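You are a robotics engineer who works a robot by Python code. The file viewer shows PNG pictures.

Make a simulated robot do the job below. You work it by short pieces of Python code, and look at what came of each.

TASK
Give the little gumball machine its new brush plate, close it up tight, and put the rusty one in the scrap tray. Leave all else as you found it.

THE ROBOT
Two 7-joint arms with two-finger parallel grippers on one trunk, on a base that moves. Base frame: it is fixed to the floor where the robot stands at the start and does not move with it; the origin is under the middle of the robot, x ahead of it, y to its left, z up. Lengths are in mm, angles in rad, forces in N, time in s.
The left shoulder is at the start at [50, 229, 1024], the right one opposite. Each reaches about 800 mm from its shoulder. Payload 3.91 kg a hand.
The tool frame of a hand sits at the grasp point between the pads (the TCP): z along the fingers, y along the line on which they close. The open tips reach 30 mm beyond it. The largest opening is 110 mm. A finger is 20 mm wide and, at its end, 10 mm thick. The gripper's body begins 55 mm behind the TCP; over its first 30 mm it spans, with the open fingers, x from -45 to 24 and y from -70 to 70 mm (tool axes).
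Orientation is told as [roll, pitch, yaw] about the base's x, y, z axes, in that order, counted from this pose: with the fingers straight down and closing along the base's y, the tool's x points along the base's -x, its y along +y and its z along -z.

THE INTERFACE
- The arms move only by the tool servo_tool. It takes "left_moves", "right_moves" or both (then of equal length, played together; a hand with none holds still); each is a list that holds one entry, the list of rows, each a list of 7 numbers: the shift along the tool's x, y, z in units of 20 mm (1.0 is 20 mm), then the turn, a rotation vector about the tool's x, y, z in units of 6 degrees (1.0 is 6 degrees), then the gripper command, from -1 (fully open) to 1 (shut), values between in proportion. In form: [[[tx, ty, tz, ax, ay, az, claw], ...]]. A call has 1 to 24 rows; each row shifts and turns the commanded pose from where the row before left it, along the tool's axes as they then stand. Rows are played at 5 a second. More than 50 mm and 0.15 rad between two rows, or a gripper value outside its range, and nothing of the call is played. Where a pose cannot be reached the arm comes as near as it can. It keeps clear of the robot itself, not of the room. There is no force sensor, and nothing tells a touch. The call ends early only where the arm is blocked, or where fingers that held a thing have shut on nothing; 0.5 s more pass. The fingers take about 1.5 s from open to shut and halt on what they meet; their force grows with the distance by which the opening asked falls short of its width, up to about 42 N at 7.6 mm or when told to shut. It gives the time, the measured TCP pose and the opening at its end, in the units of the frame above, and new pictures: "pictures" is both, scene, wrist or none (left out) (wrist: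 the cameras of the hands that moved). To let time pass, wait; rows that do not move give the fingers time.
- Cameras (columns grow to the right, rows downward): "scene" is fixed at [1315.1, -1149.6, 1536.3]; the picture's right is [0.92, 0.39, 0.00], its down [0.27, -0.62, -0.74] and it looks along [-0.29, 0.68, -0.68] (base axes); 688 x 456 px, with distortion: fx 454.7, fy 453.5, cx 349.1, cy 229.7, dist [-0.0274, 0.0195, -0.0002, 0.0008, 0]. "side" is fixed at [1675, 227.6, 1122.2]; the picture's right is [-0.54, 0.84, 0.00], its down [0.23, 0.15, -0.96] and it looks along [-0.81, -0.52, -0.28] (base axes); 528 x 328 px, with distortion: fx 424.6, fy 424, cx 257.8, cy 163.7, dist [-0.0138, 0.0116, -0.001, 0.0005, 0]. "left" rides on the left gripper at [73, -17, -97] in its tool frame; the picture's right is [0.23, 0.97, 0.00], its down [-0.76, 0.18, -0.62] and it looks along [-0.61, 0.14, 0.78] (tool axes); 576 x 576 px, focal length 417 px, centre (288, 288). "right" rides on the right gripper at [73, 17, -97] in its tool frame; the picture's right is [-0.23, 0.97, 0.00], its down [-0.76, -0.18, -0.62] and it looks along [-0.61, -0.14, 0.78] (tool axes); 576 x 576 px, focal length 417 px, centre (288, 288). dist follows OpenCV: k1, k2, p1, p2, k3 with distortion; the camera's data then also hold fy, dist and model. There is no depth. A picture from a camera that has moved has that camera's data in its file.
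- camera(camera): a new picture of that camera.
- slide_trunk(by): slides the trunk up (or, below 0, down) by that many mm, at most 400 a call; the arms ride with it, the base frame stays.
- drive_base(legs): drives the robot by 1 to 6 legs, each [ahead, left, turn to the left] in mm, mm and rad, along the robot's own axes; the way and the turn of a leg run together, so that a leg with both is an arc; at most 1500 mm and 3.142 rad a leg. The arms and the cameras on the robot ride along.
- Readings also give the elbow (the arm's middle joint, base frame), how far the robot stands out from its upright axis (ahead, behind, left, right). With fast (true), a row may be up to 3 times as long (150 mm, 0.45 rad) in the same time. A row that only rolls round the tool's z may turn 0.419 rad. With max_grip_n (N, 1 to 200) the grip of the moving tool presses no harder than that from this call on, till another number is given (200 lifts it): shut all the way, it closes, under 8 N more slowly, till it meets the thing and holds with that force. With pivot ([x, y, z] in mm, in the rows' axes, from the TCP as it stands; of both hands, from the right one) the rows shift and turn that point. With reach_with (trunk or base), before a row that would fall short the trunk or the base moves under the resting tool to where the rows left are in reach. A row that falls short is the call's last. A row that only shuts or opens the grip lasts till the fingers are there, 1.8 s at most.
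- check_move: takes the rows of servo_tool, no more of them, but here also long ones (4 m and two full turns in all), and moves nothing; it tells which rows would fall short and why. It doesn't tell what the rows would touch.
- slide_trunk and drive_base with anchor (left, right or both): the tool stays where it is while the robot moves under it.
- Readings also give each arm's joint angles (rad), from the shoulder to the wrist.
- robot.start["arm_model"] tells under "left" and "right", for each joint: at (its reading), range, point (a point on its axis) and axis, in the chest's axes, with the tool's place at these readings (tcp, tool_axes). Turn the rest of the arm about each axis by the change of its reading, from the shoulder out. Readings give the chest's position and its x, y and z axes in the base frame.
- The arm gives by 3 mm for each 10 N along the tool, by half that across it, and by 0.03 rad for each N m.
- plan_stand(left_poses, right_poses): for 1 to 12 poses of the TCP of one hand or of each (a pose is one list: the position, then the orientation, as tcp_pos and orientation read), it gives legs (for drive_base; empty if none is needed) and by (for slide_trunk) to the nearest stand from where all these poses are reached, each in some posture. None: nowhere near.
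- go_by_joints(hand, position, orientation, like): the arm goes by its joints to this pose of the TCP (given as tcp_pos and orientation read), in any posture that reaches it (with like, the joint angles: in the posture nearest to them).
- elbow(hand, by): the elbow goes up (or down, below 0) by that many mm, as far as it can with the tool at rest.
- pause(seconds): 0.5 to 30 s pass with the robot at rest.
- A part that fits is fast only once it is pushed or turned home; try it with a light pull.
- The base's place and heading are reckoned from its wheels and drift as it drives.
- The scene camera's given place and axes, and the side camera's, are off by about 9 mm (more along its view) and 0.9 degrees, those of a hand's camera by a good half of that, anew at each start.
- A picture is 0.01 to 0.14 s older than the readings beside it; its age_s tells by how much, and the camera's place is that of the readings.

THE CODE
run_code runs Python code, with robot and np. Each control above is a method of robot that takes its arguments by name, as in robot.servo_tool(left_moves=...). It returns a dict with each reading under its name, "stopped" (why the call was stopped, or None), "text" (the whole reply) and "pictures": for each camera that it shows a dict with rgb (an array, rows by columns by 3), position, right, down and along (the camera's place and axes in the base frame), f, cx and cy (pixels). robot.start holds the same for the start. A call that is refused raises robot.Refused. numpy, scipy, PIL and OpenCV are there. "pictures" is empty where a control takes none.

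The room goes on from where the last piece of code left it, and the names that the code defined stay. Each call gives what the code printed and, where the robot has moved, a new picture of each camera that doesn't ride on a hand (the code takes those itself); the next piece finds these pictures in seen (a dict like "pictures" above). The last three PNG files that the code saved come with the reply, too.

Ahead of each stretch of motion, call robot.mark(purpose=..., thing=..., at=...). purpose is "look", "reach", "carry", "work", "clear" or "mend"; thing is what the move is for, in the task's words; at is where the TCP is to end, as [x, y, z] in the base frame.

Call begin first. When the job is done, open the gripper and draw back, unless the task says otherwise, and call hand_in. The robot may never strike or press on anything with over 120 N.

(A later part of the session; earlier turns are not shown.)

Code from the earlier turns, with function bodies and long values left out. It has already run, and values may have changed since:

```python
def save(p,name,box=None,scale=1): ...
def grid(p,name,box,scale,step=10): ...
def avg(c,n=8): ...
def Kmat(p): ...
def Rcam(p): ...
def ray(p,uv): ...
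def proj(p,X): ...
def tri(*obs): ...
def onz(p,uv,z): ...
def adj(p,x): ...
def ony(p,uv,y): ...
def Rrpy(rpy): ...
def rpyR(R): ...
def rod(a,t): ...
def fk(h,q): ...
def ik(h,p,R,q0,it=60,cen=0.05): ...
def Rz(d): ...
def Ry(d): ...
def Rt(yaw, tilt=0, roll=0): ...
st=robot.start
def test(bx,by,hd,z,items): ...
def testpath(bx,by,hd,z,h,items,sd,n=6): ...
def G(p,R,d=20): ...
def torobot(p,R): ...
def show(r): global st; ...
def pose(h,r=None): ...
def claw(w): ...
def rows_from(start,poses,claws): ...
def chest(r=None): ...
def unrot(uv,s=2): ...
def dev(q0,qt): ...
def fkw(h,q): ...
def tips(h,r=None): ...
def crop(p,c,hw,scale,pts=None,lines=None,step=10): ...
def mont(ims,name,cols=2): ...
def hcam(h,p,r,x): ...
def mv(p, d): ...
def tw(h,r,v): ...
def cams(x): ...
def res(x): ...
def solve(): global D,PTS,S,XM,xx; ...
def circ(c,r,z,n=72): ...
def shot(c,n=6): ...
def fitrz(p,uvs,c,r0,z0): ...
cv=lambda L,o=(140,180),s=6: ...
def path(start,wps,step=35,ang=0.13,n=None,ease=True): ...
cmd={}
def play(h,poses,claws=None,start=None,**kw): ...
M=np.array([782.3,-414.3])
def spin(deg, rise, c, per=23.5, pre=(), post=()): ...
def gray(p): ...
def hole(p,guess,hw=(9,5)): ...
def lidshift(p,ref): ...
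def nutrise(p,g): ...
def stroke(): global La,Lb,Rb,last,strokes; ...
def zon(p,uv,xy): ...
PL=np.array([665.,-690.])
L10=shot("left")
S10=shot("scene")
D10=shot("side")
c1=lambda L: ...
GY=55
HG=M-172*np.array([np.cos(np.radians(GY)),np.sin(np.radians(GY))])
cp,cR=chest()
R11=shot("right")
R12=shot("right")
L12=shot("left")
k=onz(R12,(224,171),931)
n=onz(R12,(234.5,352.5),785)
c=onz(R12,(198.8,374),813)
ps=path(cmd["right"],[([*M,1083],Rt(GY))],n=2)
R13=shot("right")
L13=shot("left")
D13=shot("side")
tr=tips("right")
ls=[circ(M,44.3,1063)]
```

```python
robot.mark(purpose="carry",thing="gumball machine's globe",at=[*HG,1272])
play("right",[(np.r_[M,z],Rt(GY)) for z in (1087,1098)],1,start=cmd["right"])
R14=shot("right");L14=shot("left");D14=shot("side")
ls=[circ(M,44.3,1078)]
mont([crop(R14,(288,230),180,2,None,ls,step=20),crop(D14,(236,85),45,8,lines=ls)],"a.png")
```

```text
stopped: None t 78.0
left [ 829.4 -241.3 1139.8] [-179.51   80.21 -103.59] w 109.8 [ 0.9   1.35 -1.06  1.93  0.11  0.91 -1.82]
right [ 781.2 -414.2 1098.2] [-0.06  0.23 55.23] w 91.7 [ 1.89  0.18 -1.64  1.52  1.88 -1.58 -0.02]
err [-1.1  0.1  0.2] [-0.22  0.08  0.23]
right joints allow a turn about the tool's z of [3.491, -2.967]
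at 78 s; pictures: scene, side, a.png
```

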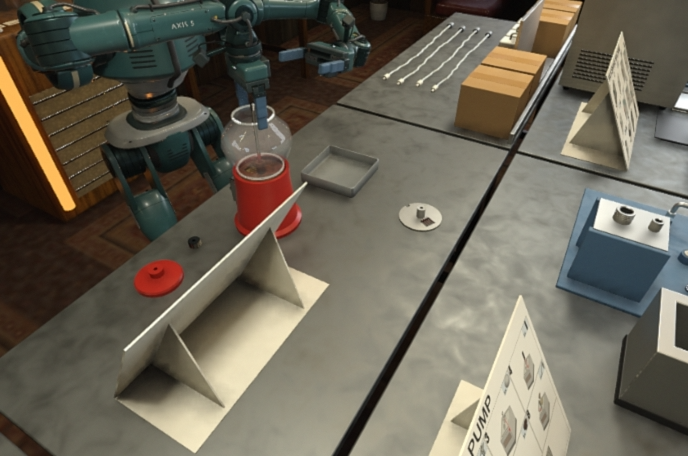

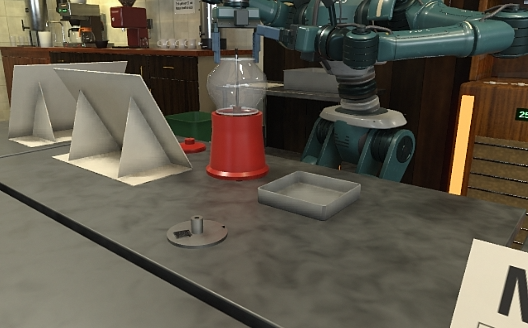

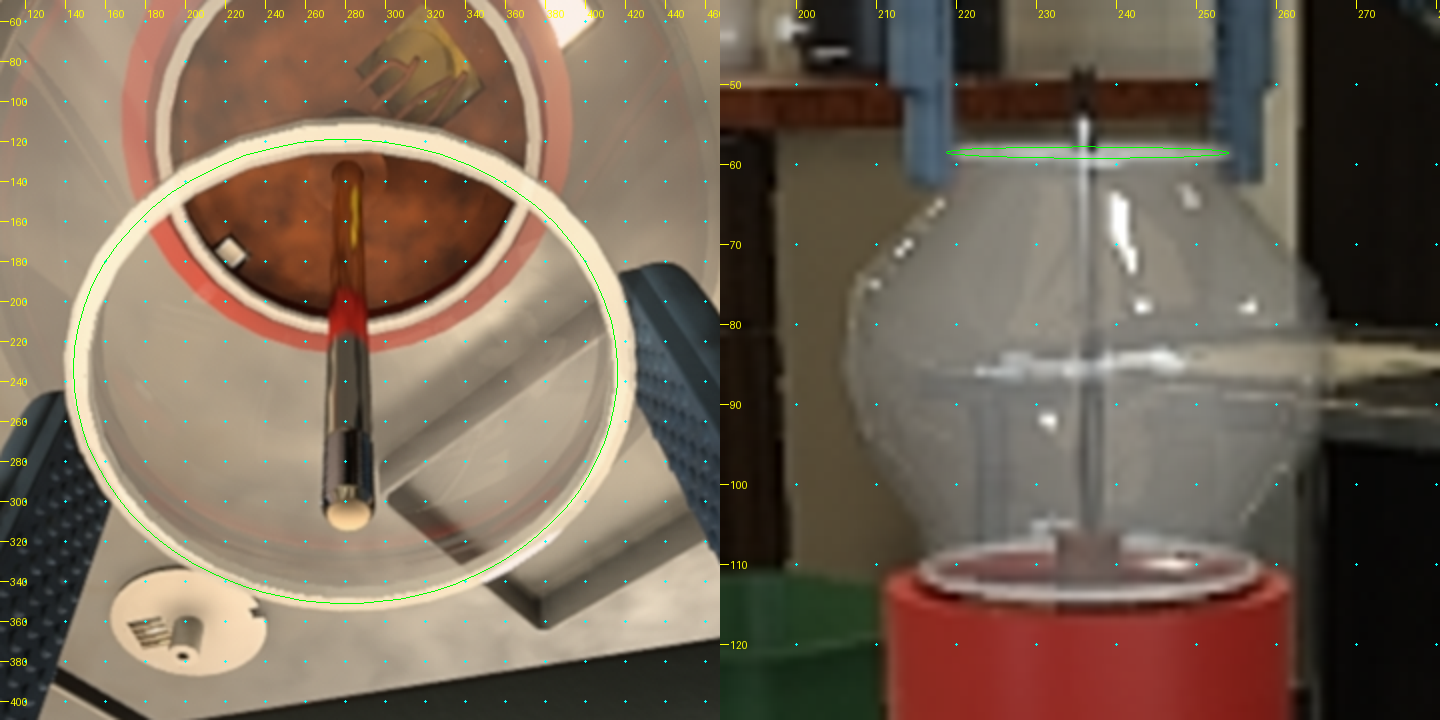

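```python
ps=path(cmd["right"],[([*M,1272],Rt(GY))],step=28)
ps+=path(ps[-1],[([*HG,1272],Rt(GY))],step=28)
print(robot.check_move(right_moves=[rows_from(cmd["right"],ps,[1]*len(ps))])["text"])
play("right",ps,1,start=cmd["right"])
R15=shot("right");L15=shot("left");D15=shot("side");S15=shot("scene")
ls=[circ(M,11,957.5),circ(M,66,942),circ(M,4,1103.5)]
mont([crop(R15,(288,230),180,2,None,ls,step=20),crop(D15,(225,65),60,6,lines=ls),crop(S15,(256,140),45,8,lines=ls),crop(L15,(255,270),90,4,lines=ls,step=20)],"a.png")
```

```text
every row is in reach
stopped: None t 81.7
left [ 829.3 -241.3 1139.7] [-179.51   80.21 -103.59] w 109.8 [ 0.9   1.35 -1.06  1.93  0.11  0.91 -1.83]
right [ 680.8 -555.1 1272.1] [-0.06  0.23 55.35] w 91.7 [ 2.32  0.6  -1.66  1.62  2.21 -1.86 -0.27]
err [-2.84  0.09  0.1 ] [-0.22  0.08  0.35]
right joints allow a turn about the tool's z of [3.665, -2.793]
at 82 s; pictures: scene, side, a.png
```

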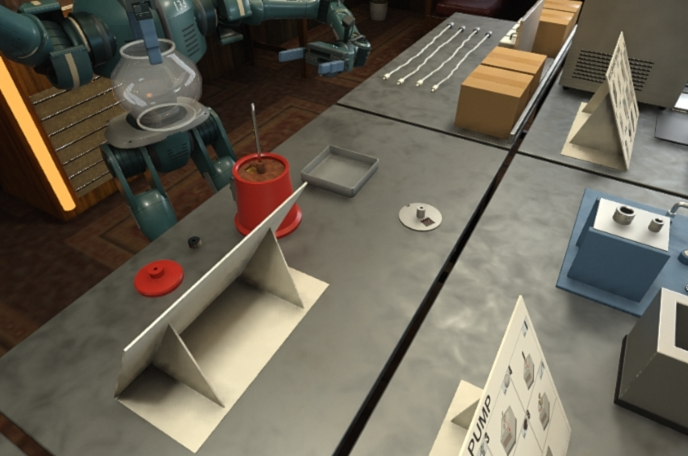

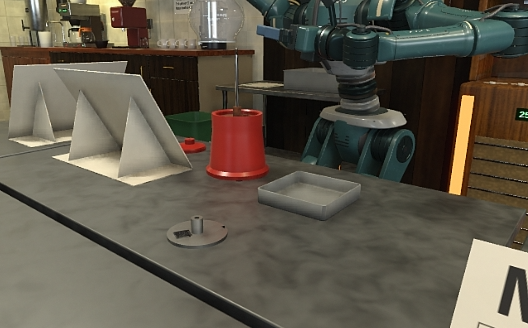

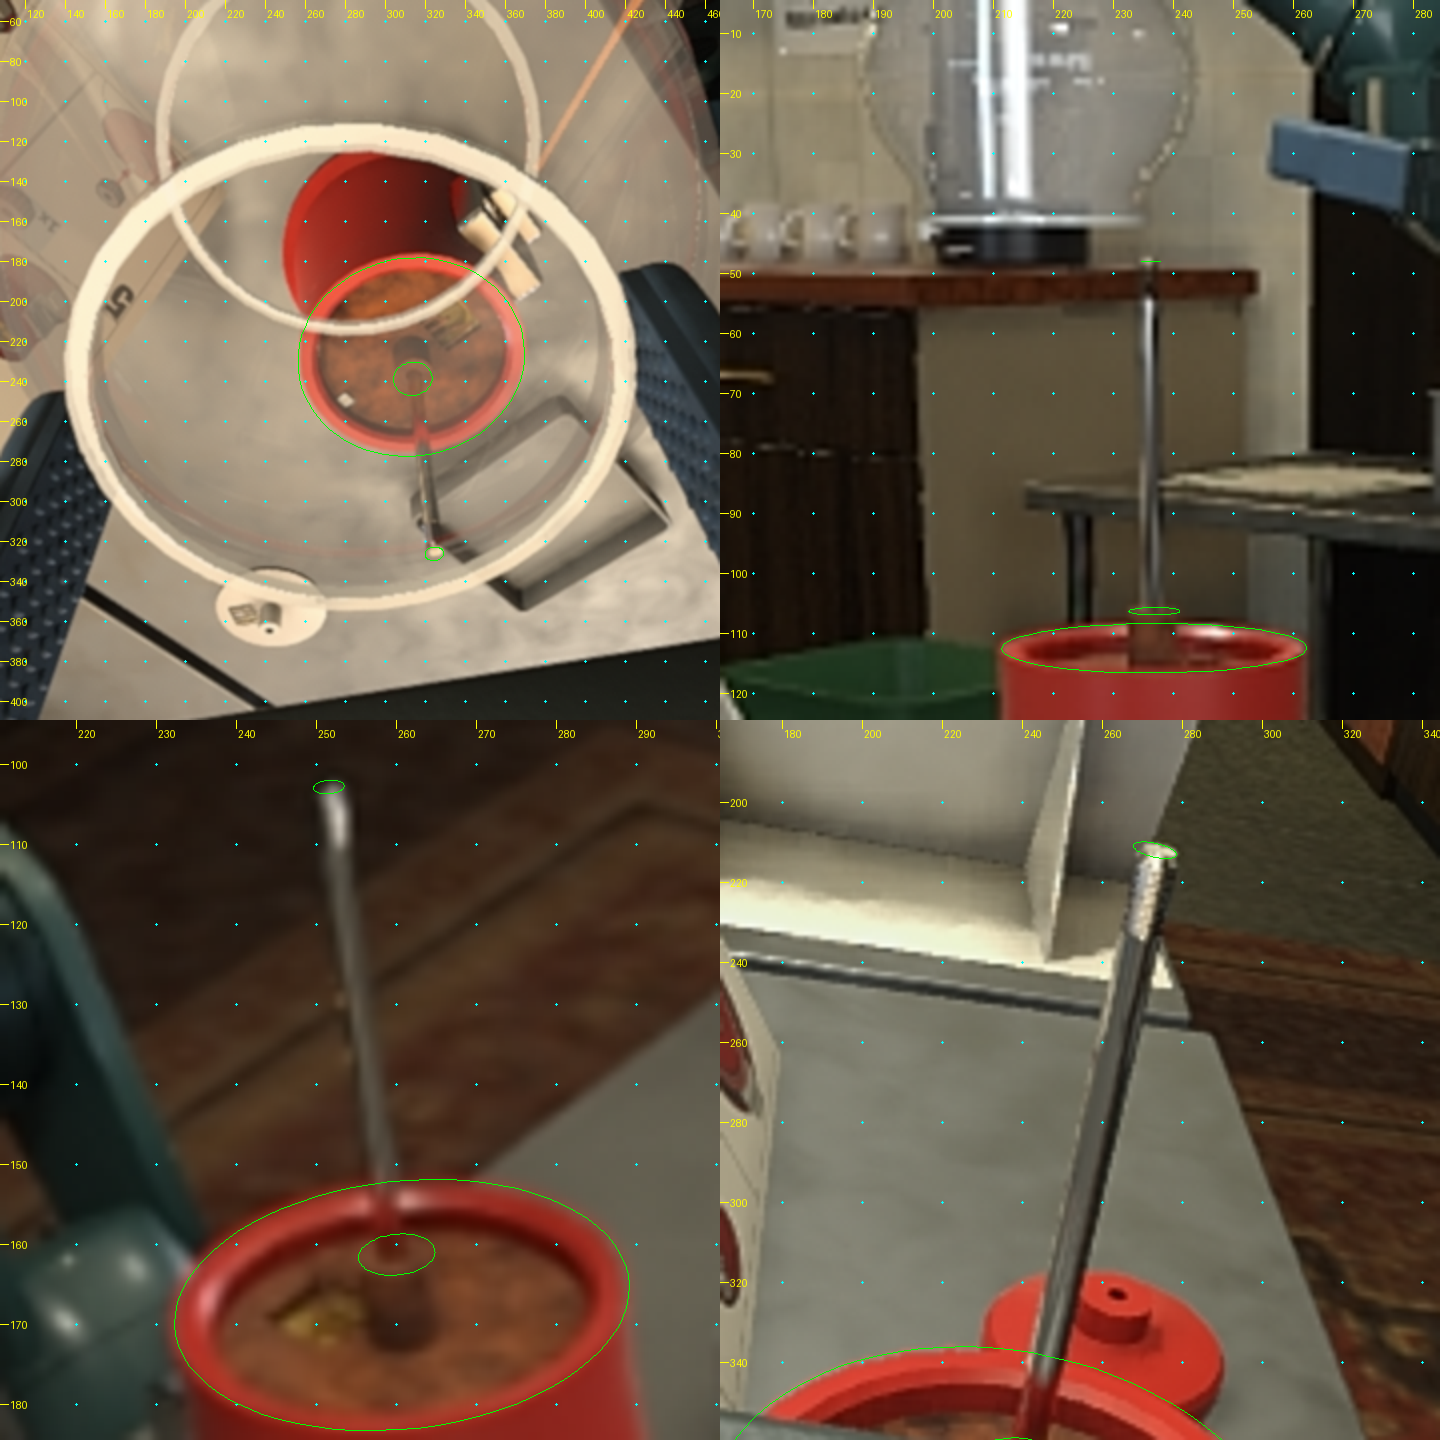

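```python
cp,cR=chest();hd=np.degrees(np.arctan2(cR[1,0],cR[0,0]));print(cp,hd)
TI=50;DG=18
def GP(p,yaw,back=0,tilt=None):
    R=Rt(yaw,TI if tilt is None else tilt,180);return np.array(p,float)-(DG+back)*R[:,2],R
TR=np.mean([PTS[k][:2] for k in("t1","t2","t3","t4")],0);print(TR)
NP=np.array([1135.5,-250.4])
for y1 in (0,10,18):
    y2=y1-153;print(y1,y2)
    it=[("obs",*pose("left")),("lo",*GP([*M,948],y2)),("hi",*GP([*M,1140],y2)),("trayhi",*GP([*TR,950],-70)),("tray",*GP([*TR,806],-50)),
        ("newhi",*GP([*NP,804],y1,70)),("new",*GP([*NP,804],y1)),("up",*GP([1120,-250,880],y1-10)),("mid",*GP([950,-320,1060],-70)),("hi",*GP([*M,1140],y2))]
    testpath(cp[0],cp[1],hd,cp[2],"left",it,st["left_joint angles"])
```

```text
[ 371.6 -271.7 1185. ] -22.16634582208246
[ 868.25 -157.72]
0 -153
  obs        err 0.0 marg 0.58 [ 0.83  1.34 -0.99  1.93  0.09  0.91 -1.81] [ 683.  170. 1135.]
  lo         err 0.0 marg 0.58 [ 1.29  0.47 -1.45  1.32 -0.93  1.43 -1.55] [ 805.  -67. 1108.]
  hi         err 0.0 marg 0.45 [ 1.71  0.48 -1.5   1.34 -0.62  1.56 -1.36] [ 812.  -67. 1225.]
  trayhi     err 0.0 marg 0.39 [ 0.93  1.61 -1.3   2.12 -1.21  0.44 -0.69] [ 629.  206. 1186.]
  tray       err 0.0 marg 0.39 [-0.35  0.97 -0.16  2.01 -2.28  0.51 -0.06] [ 561.  172. 1011.]
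  newhi      err 44.1 marg 0.00 [ 1.24  0.67 -1.71  1.38 -2.75  1.02  1.63] [ 794.   -5. 1099.]
  new        err 0.0 marg 0.16 [ 1.26  0.48 -1.9   0.96 -2.63  0.74  1.65] [ 800.  -62. 1093.]
  up         err 0.0 marg 0.22 [ 1.31  0.71 -1.7   1.3  -2.61  0.79  1.36] [ 796.    5. 1118.]
  mid        err 0.0 marg 0.31 [ 1.36  1.04 -1.28  1.84 -1.58  0.83 -0.08] [ 760.   95. 1155.]
  hi         err 0.0 marg 0.43 [ 1.67  0.48 -1.44  1.34 -0.67  1.58 -1.33] [ 813.  -69. 1215.]
10 -143
  obs        err 0.0 marg 0.58 [ 0.83  1.34 -0.99  1.93  0.09  0.91 -1.81] [ 683.  170. 1135.]
  lo         err 0.0 marg 0.64 [ 1.23  0.56 -1.39  1.45 -1.    1.29 -1.38] [ 800.  -39. 1097.]
  hi         err 0.0 marg 0.58 [ 1.65  0.57 -1.41  1.47 -0.72  1.43 -1.17] [ 812.  -41. 1211.]
  trayhi     err 0.0 marg 0.39 [ 0.9   1.61 -1.28  2.12 -1.21  0.44 -0.69] [ 629.  206. 1186.]
  tray       err 0.0 marg 0.39 [-0.35  0.97 -0.16  2.01 -2.28  0.51 -0.06] [ 561.  172. 1011.]
  newhi      err 54.1 marg 0.00 [ 1.36  0.54 -1.91  1.29 -2.62  1.12  1.83] [ 807.  -48. 1121.]
  new        err 0.0 marg 0.27 [ 1.29  0.38 -1.98  0.86 -2.53  0.85  1.76] [ 801.  -93. 1095.]
  up         err 0.0 marg 0.28 [ 1.39  0.63 -1.84  1.26 -2.58  0.92  1.58] [ 805.  -22. 1133.]
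  mid        err 0.0 marg 0.27 [ 1.39  1.04 -1.31  1.84 -1.58  0.82 -0.08] [ 760.   96. 1158.]
  hi         err 0.0 marg 0.55 [ 1.61  0.56 -1.35  1.47 -0.76  1.45 -1.14] [ 813.  -43. 1201.]
18 -135
  obs        err 0.0 marg 0.58 [ 0.83  1.34 -0.99  1.93  0.09  0.91 -1.81] [ 683.  170. 1135.]
  lo         err 0.0 marg 0.62 [ 1.19  0.62 -1.35  1.56 -1.07  1.18 -1.24] [ 794.  -18. 1091.]
  hi         err 0.0 marg 0.67 [ 1.61  0.63 -1.34  1.58 -0.81  1.34 -1.01] [ 810.  -23. 1199.]
  trayhi     err 0.0 marg 0.39 [ 0.88  1.61 -1.26  2.12 -1.2   0.44 -0.7 ] [ 629.  206. 1186.]
  tray       err 0.0 marg 0.39 [-0.35  0.97 -0.16  2.01 -2.28  0.51 -0.06] [ 560.  172. 1010.]
  newhi      err 81.3 marg 0.00 [ 1.39  0.43 -1.96  1.17 -2.51  1.19  1.91] [ 809.  -82. 1125.]
  new        err 0.0 marg 0.37 [ 1.28  0.29 -2.    0.74 -2.44  0.93  1.79] [ 797. -120. 1091.]
  up         err 0.0 marg 0.33 [ 1.43  0.55 -1.91  1.2  -2.53  1.02  1.69] [ 810.  -45. 1139.]
  mid        err 0.0 marg 0.27 [ 1.4   1.04 -1.32  1.84 -1.57  0.82 -0.08] [ 760.   96. 1160.]
  hi         err 0.0 marg 0.65 [ 1.57  0.62 -1.29  1.58 -0.84  1.36 -0.99] [ 810.  -25. 1191.]
at 82 s; pictures: none, as the robot has not moved
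```

```python
Y2=-145;ZG=948.
cmd["left"]=(np.array([829.4,-241.35,1139.75]),Rrpy(np.radians([-179.55,80.2,-103.6])))
robot.mark(purpose="reach",thing="rusty brush plate",at=GP([*M,ZG],Y2)[0].tolist())
ps=path(cmd["left"],[([850,-310,1080],Rt(-128,68,180)),GP([*M,ZG],Y2,75),GP([*M,ZG],Y2,40)],step=30)
print(np.array([p for p,R in ps]))
print(robot.check_move(left_moves=[rows_from(cmd["left"],ps,[0]*len(ps))])["text"])
play("left",ps,claw(44),start=cmd["left"])
R16=shot("right");L16=shot("left");S16=shot("scene")
ls=[circ(M,11,957.5),circ(M,66,942),circ(M,4,1103.5),circ(M,55,929.5)];tl=tips("left")
mont([crop(L16,(288,230),200,1.8,tl,ls,step=40),crop(R16,(315,270),90,4,tl,ls,step=20),crop(S16,(285,135),60,6,tl,lines=ls)],"a.png")
```

```text
[[ 833.12 -246.02 1137.03]
 [ 839.41 -256.58 1129.39]
 [ 844.19 -268.59 1119.25]
 [ 847.51 -281.83 1107.12]
 [ 849.43 -296.09 1093.5 ]
 [ 850.   -311.16 1078.87]
 [ 849.04 -329.34 1059.95]
 [ 846.45 -349.74 1037.  ]
 [ 842.27 -368.53 1014.18]
 [ 830.19 -382.85  994.51]
 [ 818.7  -388.82  985.28]]
every row is in reach
stopped: None t 84.5
left [ 818.1 -390.   986.1] [-0.06 49.96 35.01] w 44.2 [ 1.33  0.58 -1.44  1.38 -0.9   1.37 -1.46]
right [ 681.7 -556.  1272.8] [-0.06  0.23 55.23] w 91.7 [ 2.32  0.6  -1.66  1.62  2.21 -1.86 -0.27]
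err [-0.6  -1.18  0.82] [-0.01 -0.05  0.05]
left joints allow a turn about the tool's z of [1.571, -5.061]
at 84 s; pictures: scene, side, a.png
```

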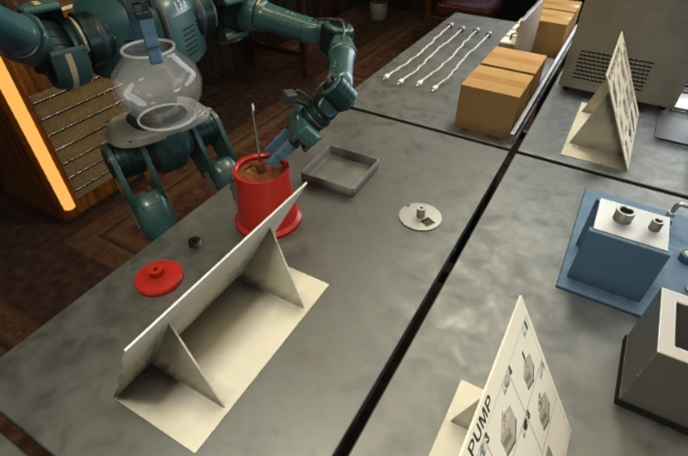

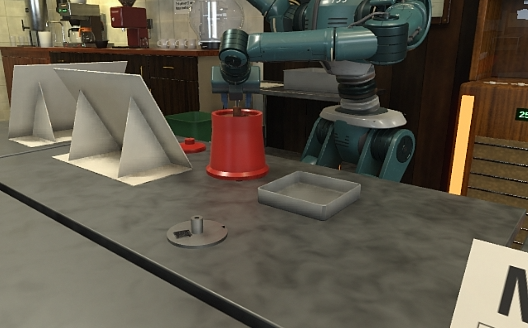

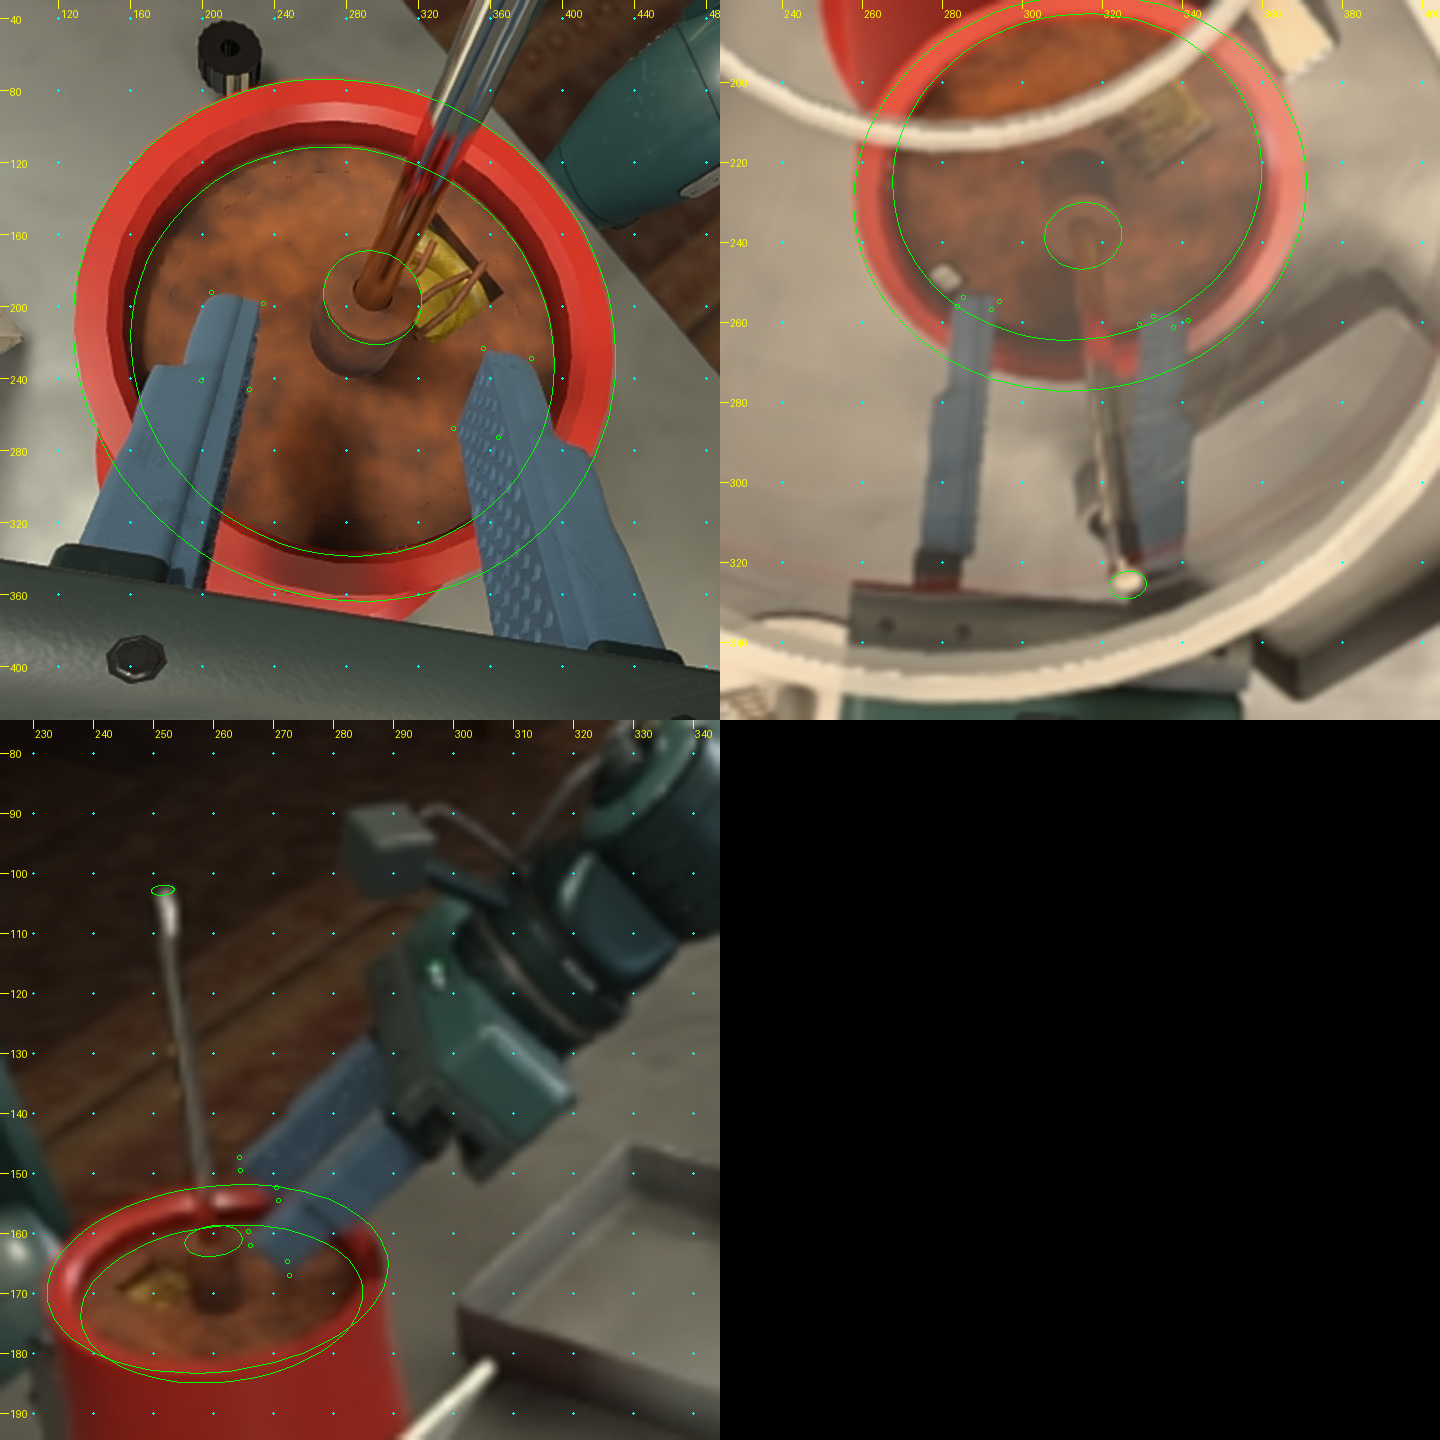

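```python
ML=M+[0.9,1.3]
ps=path(cmd["left"],[GP([*ML,ZG],Y2)],n=3)
play("left",ps+[ps[-1]],[claw(40)]*3+[1],start=cmd["left"],max_grip_n=200)
R17=shot("right");L17=shot("left");S17=shot("scene")
tl=tips("left")
mont([crop(L17,(288,230),200,1.8,tl,ls,step=40),crop(R17,(315,270),90,4,tl,ls,step=20),crop(S17,(285,135),60,6,tl,lines=ls),crop(L17,(288,235),60,6,tl,ls)],"a.png")
```

```text
stopped: None t 86.1
left [ 794.1 -405.3  960.6] [ 0.   49.96 35.07] w 21.1 [ 1.29  0.55 -1.46  1.43 -0.94  1.29 -1.43]
right [ 681.7 -556.  1272.8] [-0.06  0.23 55.23] w 91.7 [ 2.32  0.6  -1.66  1.62  2.21 -1.86 -0.27]
err [-0.4  -0.21  1.03] [ 0.02 -0.03  0.07]
left joints allow a turn about the tool's z of [1.571, -5.061]
at 86 s; pictures: scene, side, a.png
```

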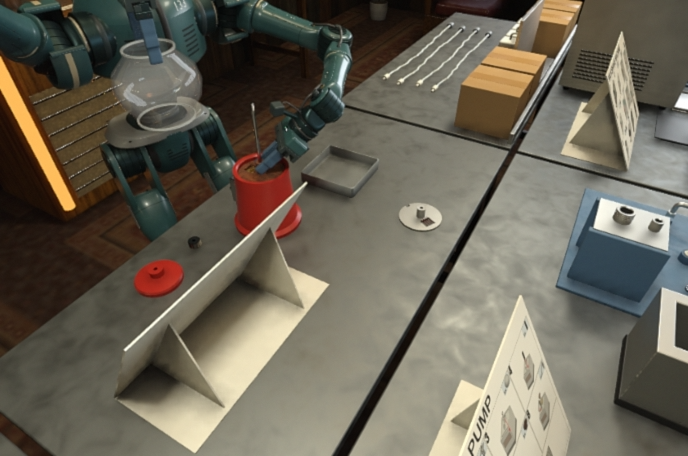

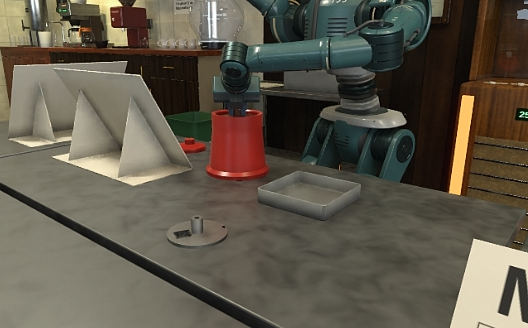

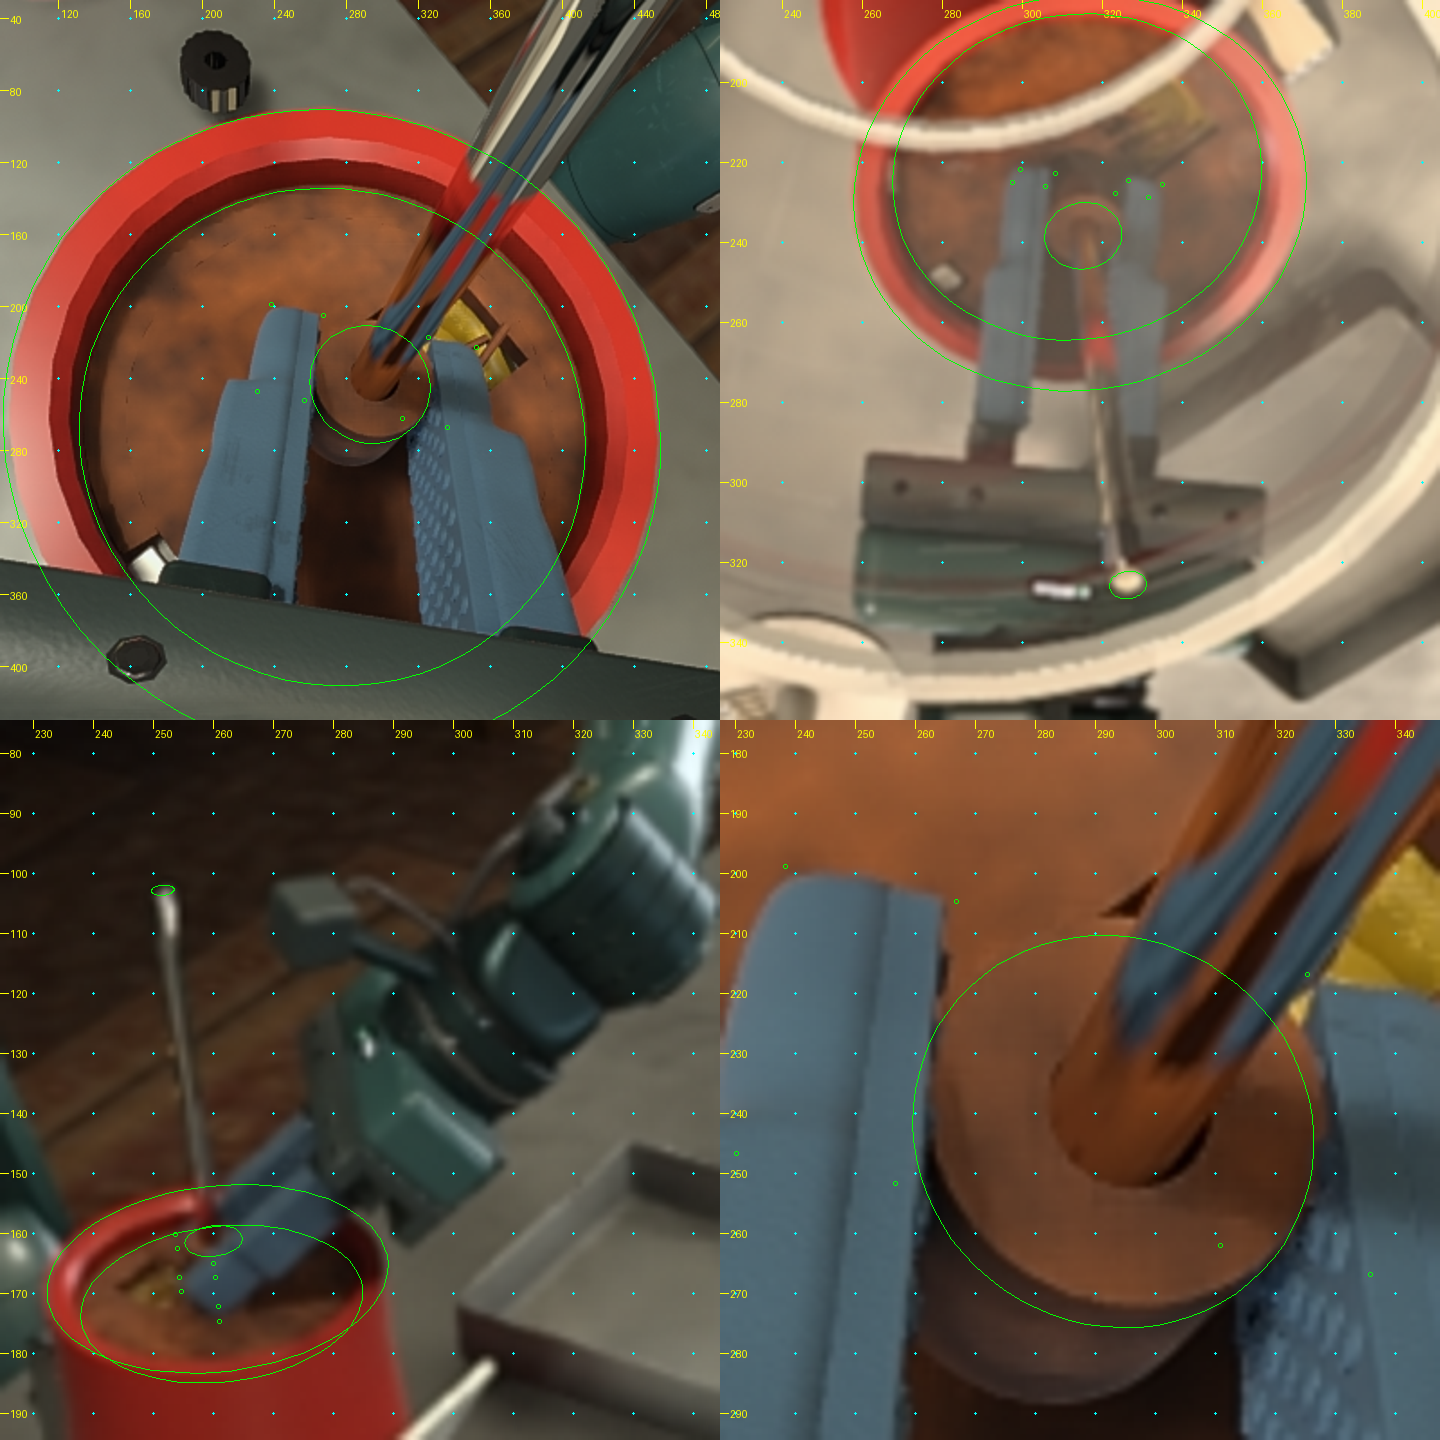

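```python
TP=TR+[1,10]
robot.mark(purpose="carry",thing="rusty brush plate",at=GP([*TP,805],-95)[0].tolist())
ZH=ZG+186
ps=[GP([*ML,ZG+d],Y2) for d in (3,9,18)]
ps+=path(ps[-1],[GP([*ML,ZH],Y2)],step=16,ease=False)
play("left",ps,1,start=cmd["left"])
R18=shot("right",10);L18=shot("left");S18=shot("scene",12);D18=shot("side",12)
tl=tips("left");lh=[circ(M,11,957.5+186),circ(M,55,929.5+186),circ(M,66,942)]
mont([crop(L18,(288,230),200,1.8,tl,lh,step=40),crop(R18,(315,310),90,4,tl,lh,step=20),crop(S18,(255,110),45,8,tl,lines=lh),crop(L18,(288,235),60,6,tl,lh)],"a.png")
```

```text
stopped: None t 89.3
left [ 794.8 -405.6 1146.8] [ 0.   49.9  34.95] w 21.1 [ 1.6   0.55 -1.35  1.44 -0.76  1.49 -1.18]
right [ 681.7 -556.  1272.8] [-0.06  0.23 55.23] w 91.7 [ 2.31  0.6  -1.66  1.62  2.21 -1.87 -0.27]
err [ 0.3  -0.51  1.23] [ 0.05 -0.08 -0.05]
left joints allow a turn about the tool's z of [1.92, -4.887]
at 89 s; pictures: scene, side, a.png
```

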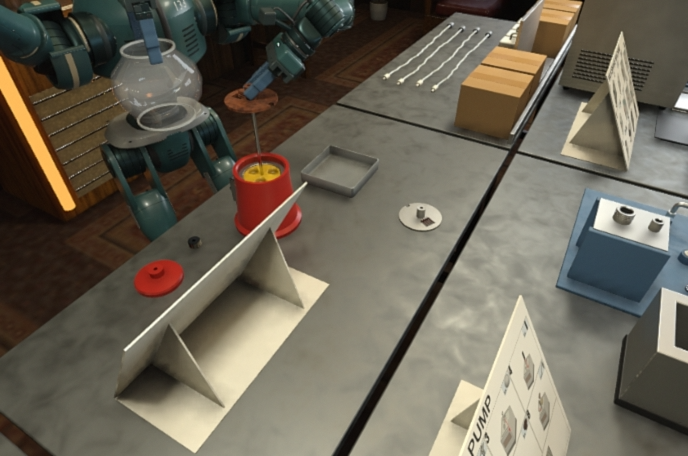

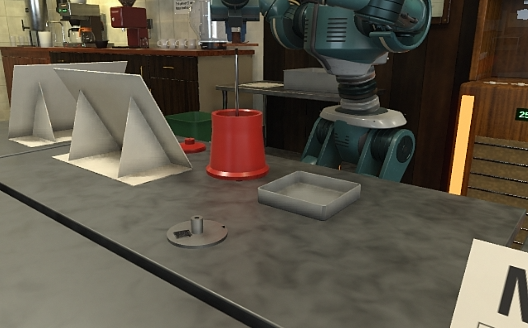

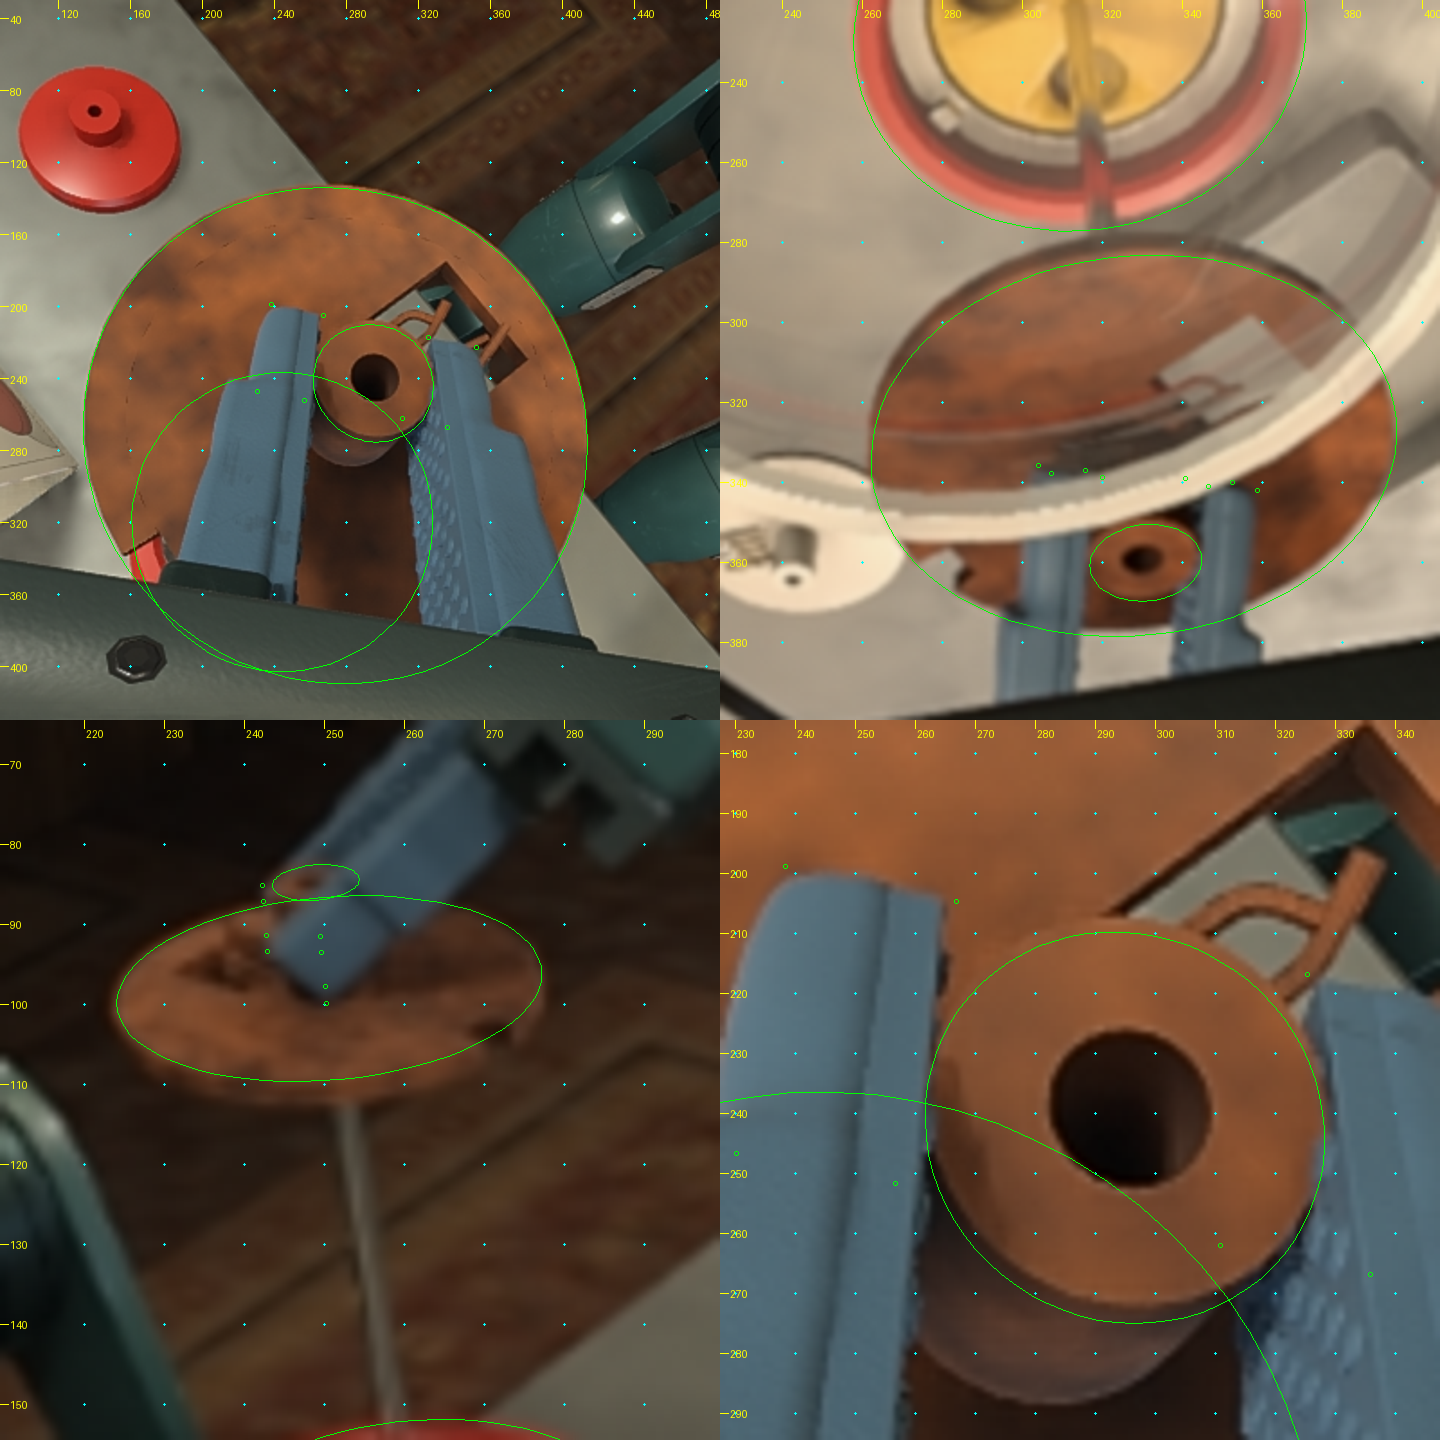

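```python
crop(D18,(236,45),(35,22),14).save("b.png")
ps=path(cmd["left"],[GP([790,-392,1140],-143),GP([835,-270,1090],-122),GP([*TP,940],-98),GP([*TP,822],-95)],step=36)
ps+=path(ps[-1],[GP([*TP,805.5],-95)],n=2)
print(np.array([p+DG*R[:,2] for p,R in ps]))
print(robot.check_move(left_moves=[rows_from(cmd["left"],ps,[1]*len(ps))])["text"])
play("left",ps,1,start=cmd["left"])
L19=shot("left");S19=shot("scene");D19=shot("side");R19=shot("right",10)
mont([crop(L19,(288,230),220,1.6,step=40),crop(D19,(315,175),60,6),crop(S19,(340,150),55,6.5),crop(R19,(315,270),90,4,None,ls,step=20)],"a.png")
```

```text
[[ 788.21 -397.42 1139.39]
 [ 799.18 -366.7  1136.95]
 [ 811.05 -335.59 1126.62]
 [ 822.56 -305.42 1111.67]
 [ 832.5  -277.65 1094.95]
 [ 840.46 -251.54 1077.36]
 [ 848.31 -223.19 1055.36]
 [ 855.71 -195.44 1029.69]
 [ 862.04 -171.48 1001.45]
 [ 866.74 -154.51  971.72]
 [ 869.2  -147.74  941.58]
 [ 869.43 -147.71  910.29]
 [ 869.53 -147.71  876.39]
 [ 869.42 -147.71  840.5 ]
 [ 869.25 -147.72  822.  ]
 [ 869.25 -147.72  813.75]
 [ 869.25 -147.72  805.5 ]]
every row is in reach
stopped: None t 93.1
left [ 870.  -135.3  820.9] [-0.06 50.08 84.63] w 21.1 [ 0.92  1.28 -1.57  1.57 -0.6   0.72 -1.77]
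right [ 680.4 -554.4 1272.2] [-0.06  0.11 55.23] w 91.7 [ 2.31  0.6  -1.66  1.62  2.21 -1.86 -0.27]
err [-0.45 -1.31  3.83] [-0.08 -0.03 -0.33]
left joints allow a turn about the tool's z of [1.222, -5.236]
at 93 s; pictures: scene, side, b.png, a.png
```

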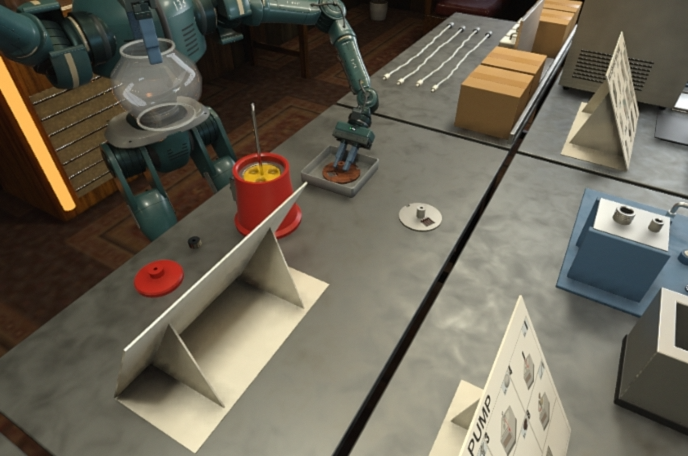

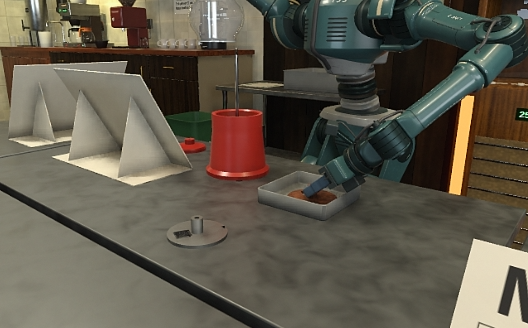

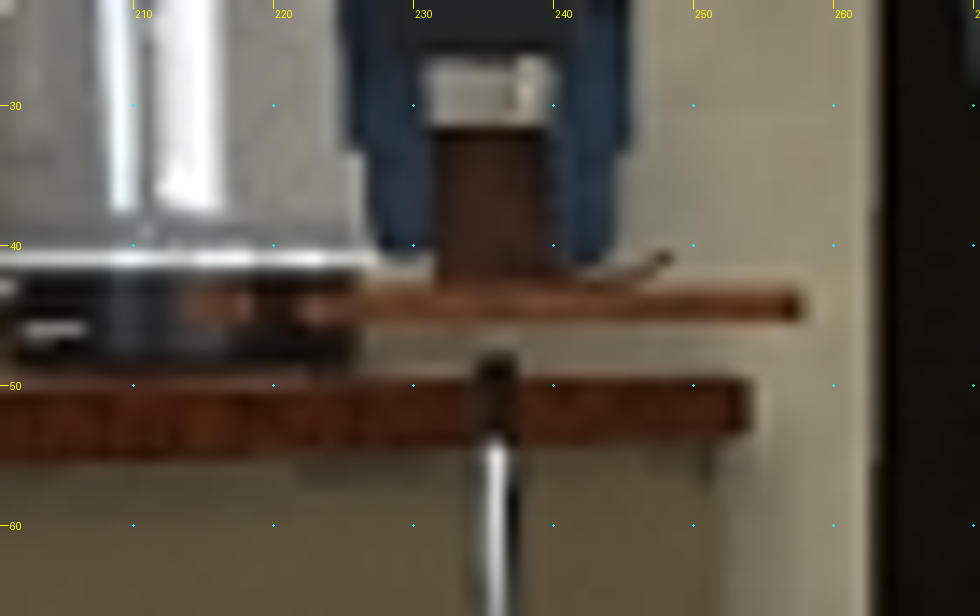

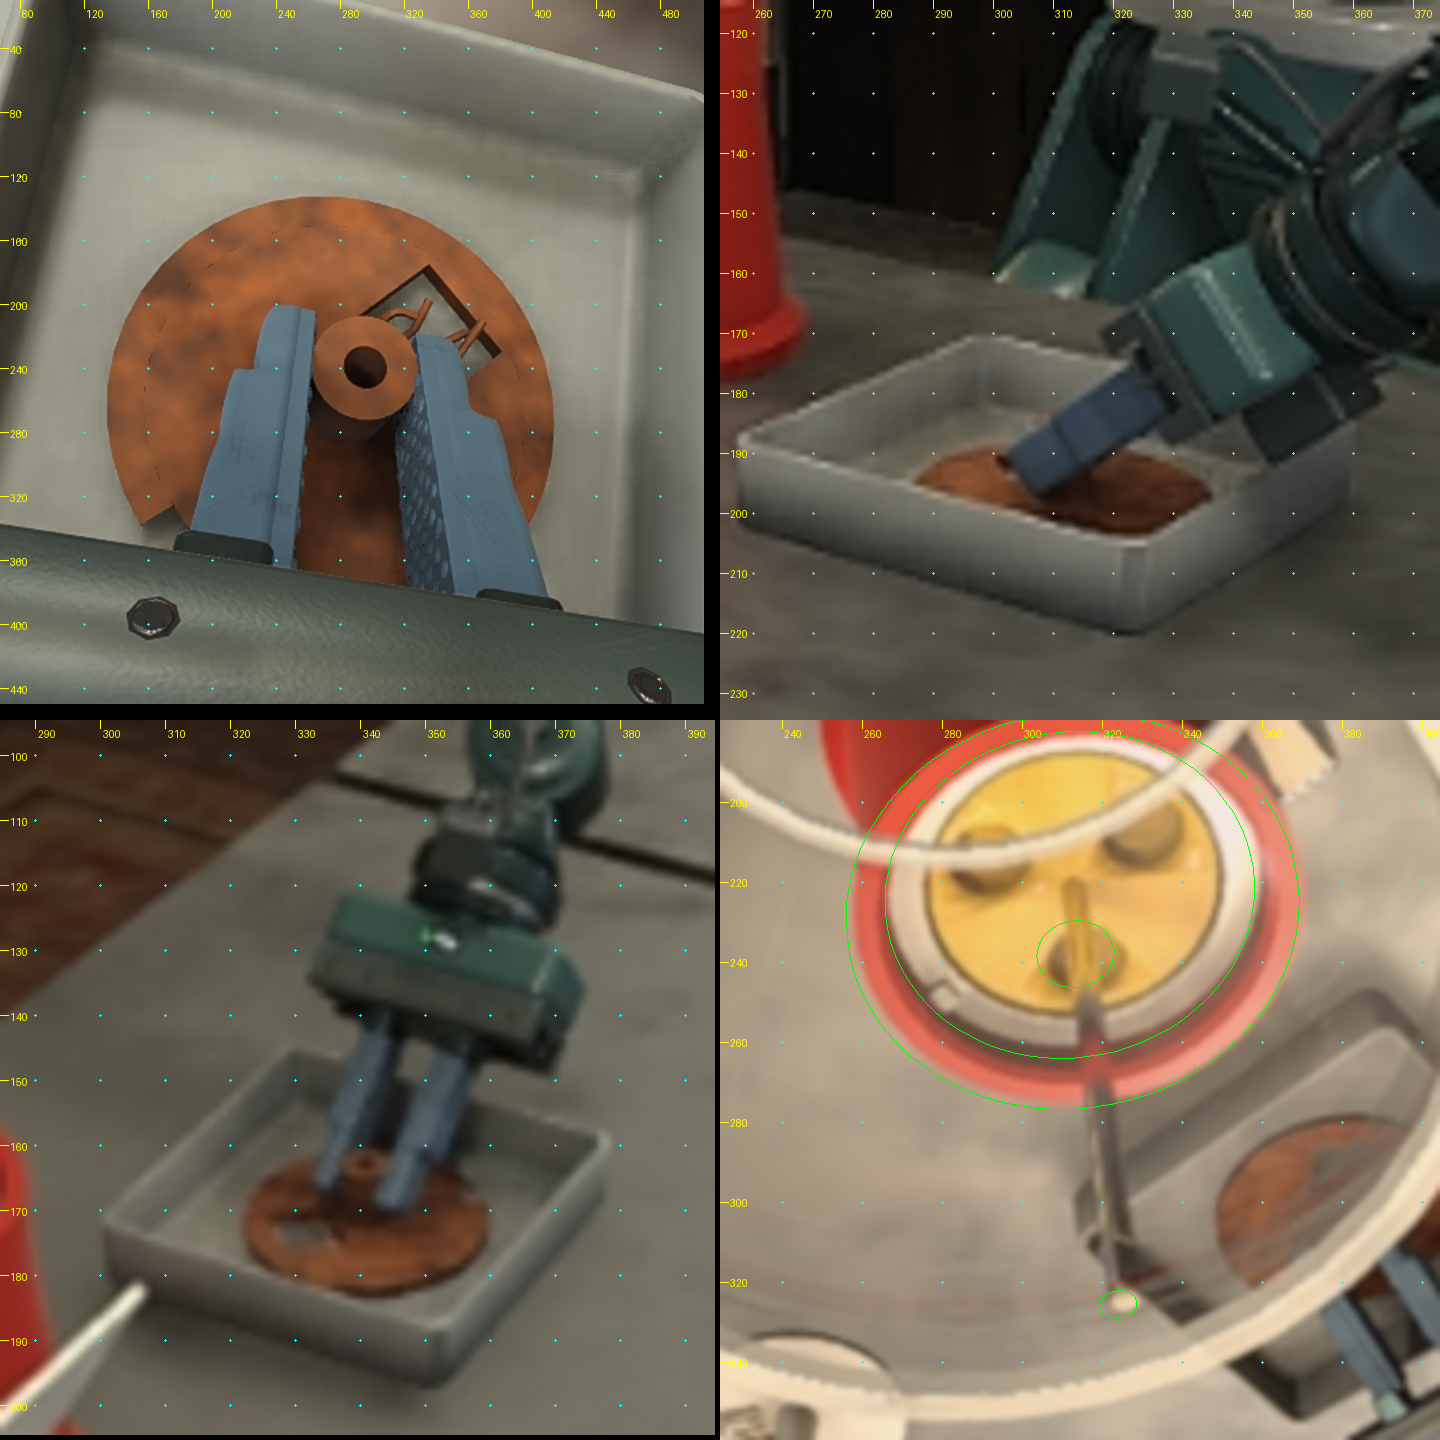

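```python
Y1=8;ZN=804.2
wps=[GP([TP[0]+2,TP[1]+8,850],-93,0),GP([965,-185,905],-55,0,42),GP([1060,-250,880],-10,0,42),GP([*NP,ZN],Y1,40)]
psN=path(cmd["left"],wps,step=36)
print(len(psN),robot.check_move(left_moves=[rows_from(cmd["left"],psN,[0]*len(psN))])["text"])
testpath(cp[0],cp[1],hd,cp[2],"left",[("now",*cmd["left"])]+[("w",*w) for w in wps]+[("g",*GP([*NP,ZN],Y1))],st["left_joint angles"])
```

```text
17 every row is in reach
  now        err 0.0 marg 0.95 [ 0.77  1.28 -1.4   1.57 -0.68  0.74 -1.73] [ 687.  162. 1110.]
  w          err 0.0 marg 0.83 [ 0.52  1.36 -1.01  1.68 -0.82  0.8  -1.54] [ 664.  180. 1118.]
  w          err 0.0 marg 0.67 [ 0.82  1.26 -1.08  1.84 -1.82  0.67 -0.03] [ 696.  156. 1115.]
  w          err 0.0 marg 0.34 [ 1.22  0.79 -1.54  1.53 -2.52  1.01  1.25] [ 784.   31. 1106.]
  w          err 0.0 marg 0.25 [ 1.34  0.5  -1.94  1.15 -2.61  0.98  1.8 ] [ 806.  -58. 1113.]
  g          err 0.0 marg 0.26 [ 1.29  0.4  -1.97  0.89 -2.55  0.83  1.74] [ 802.  -87. 1095.]
at 93 s; pictures: scene, side
```

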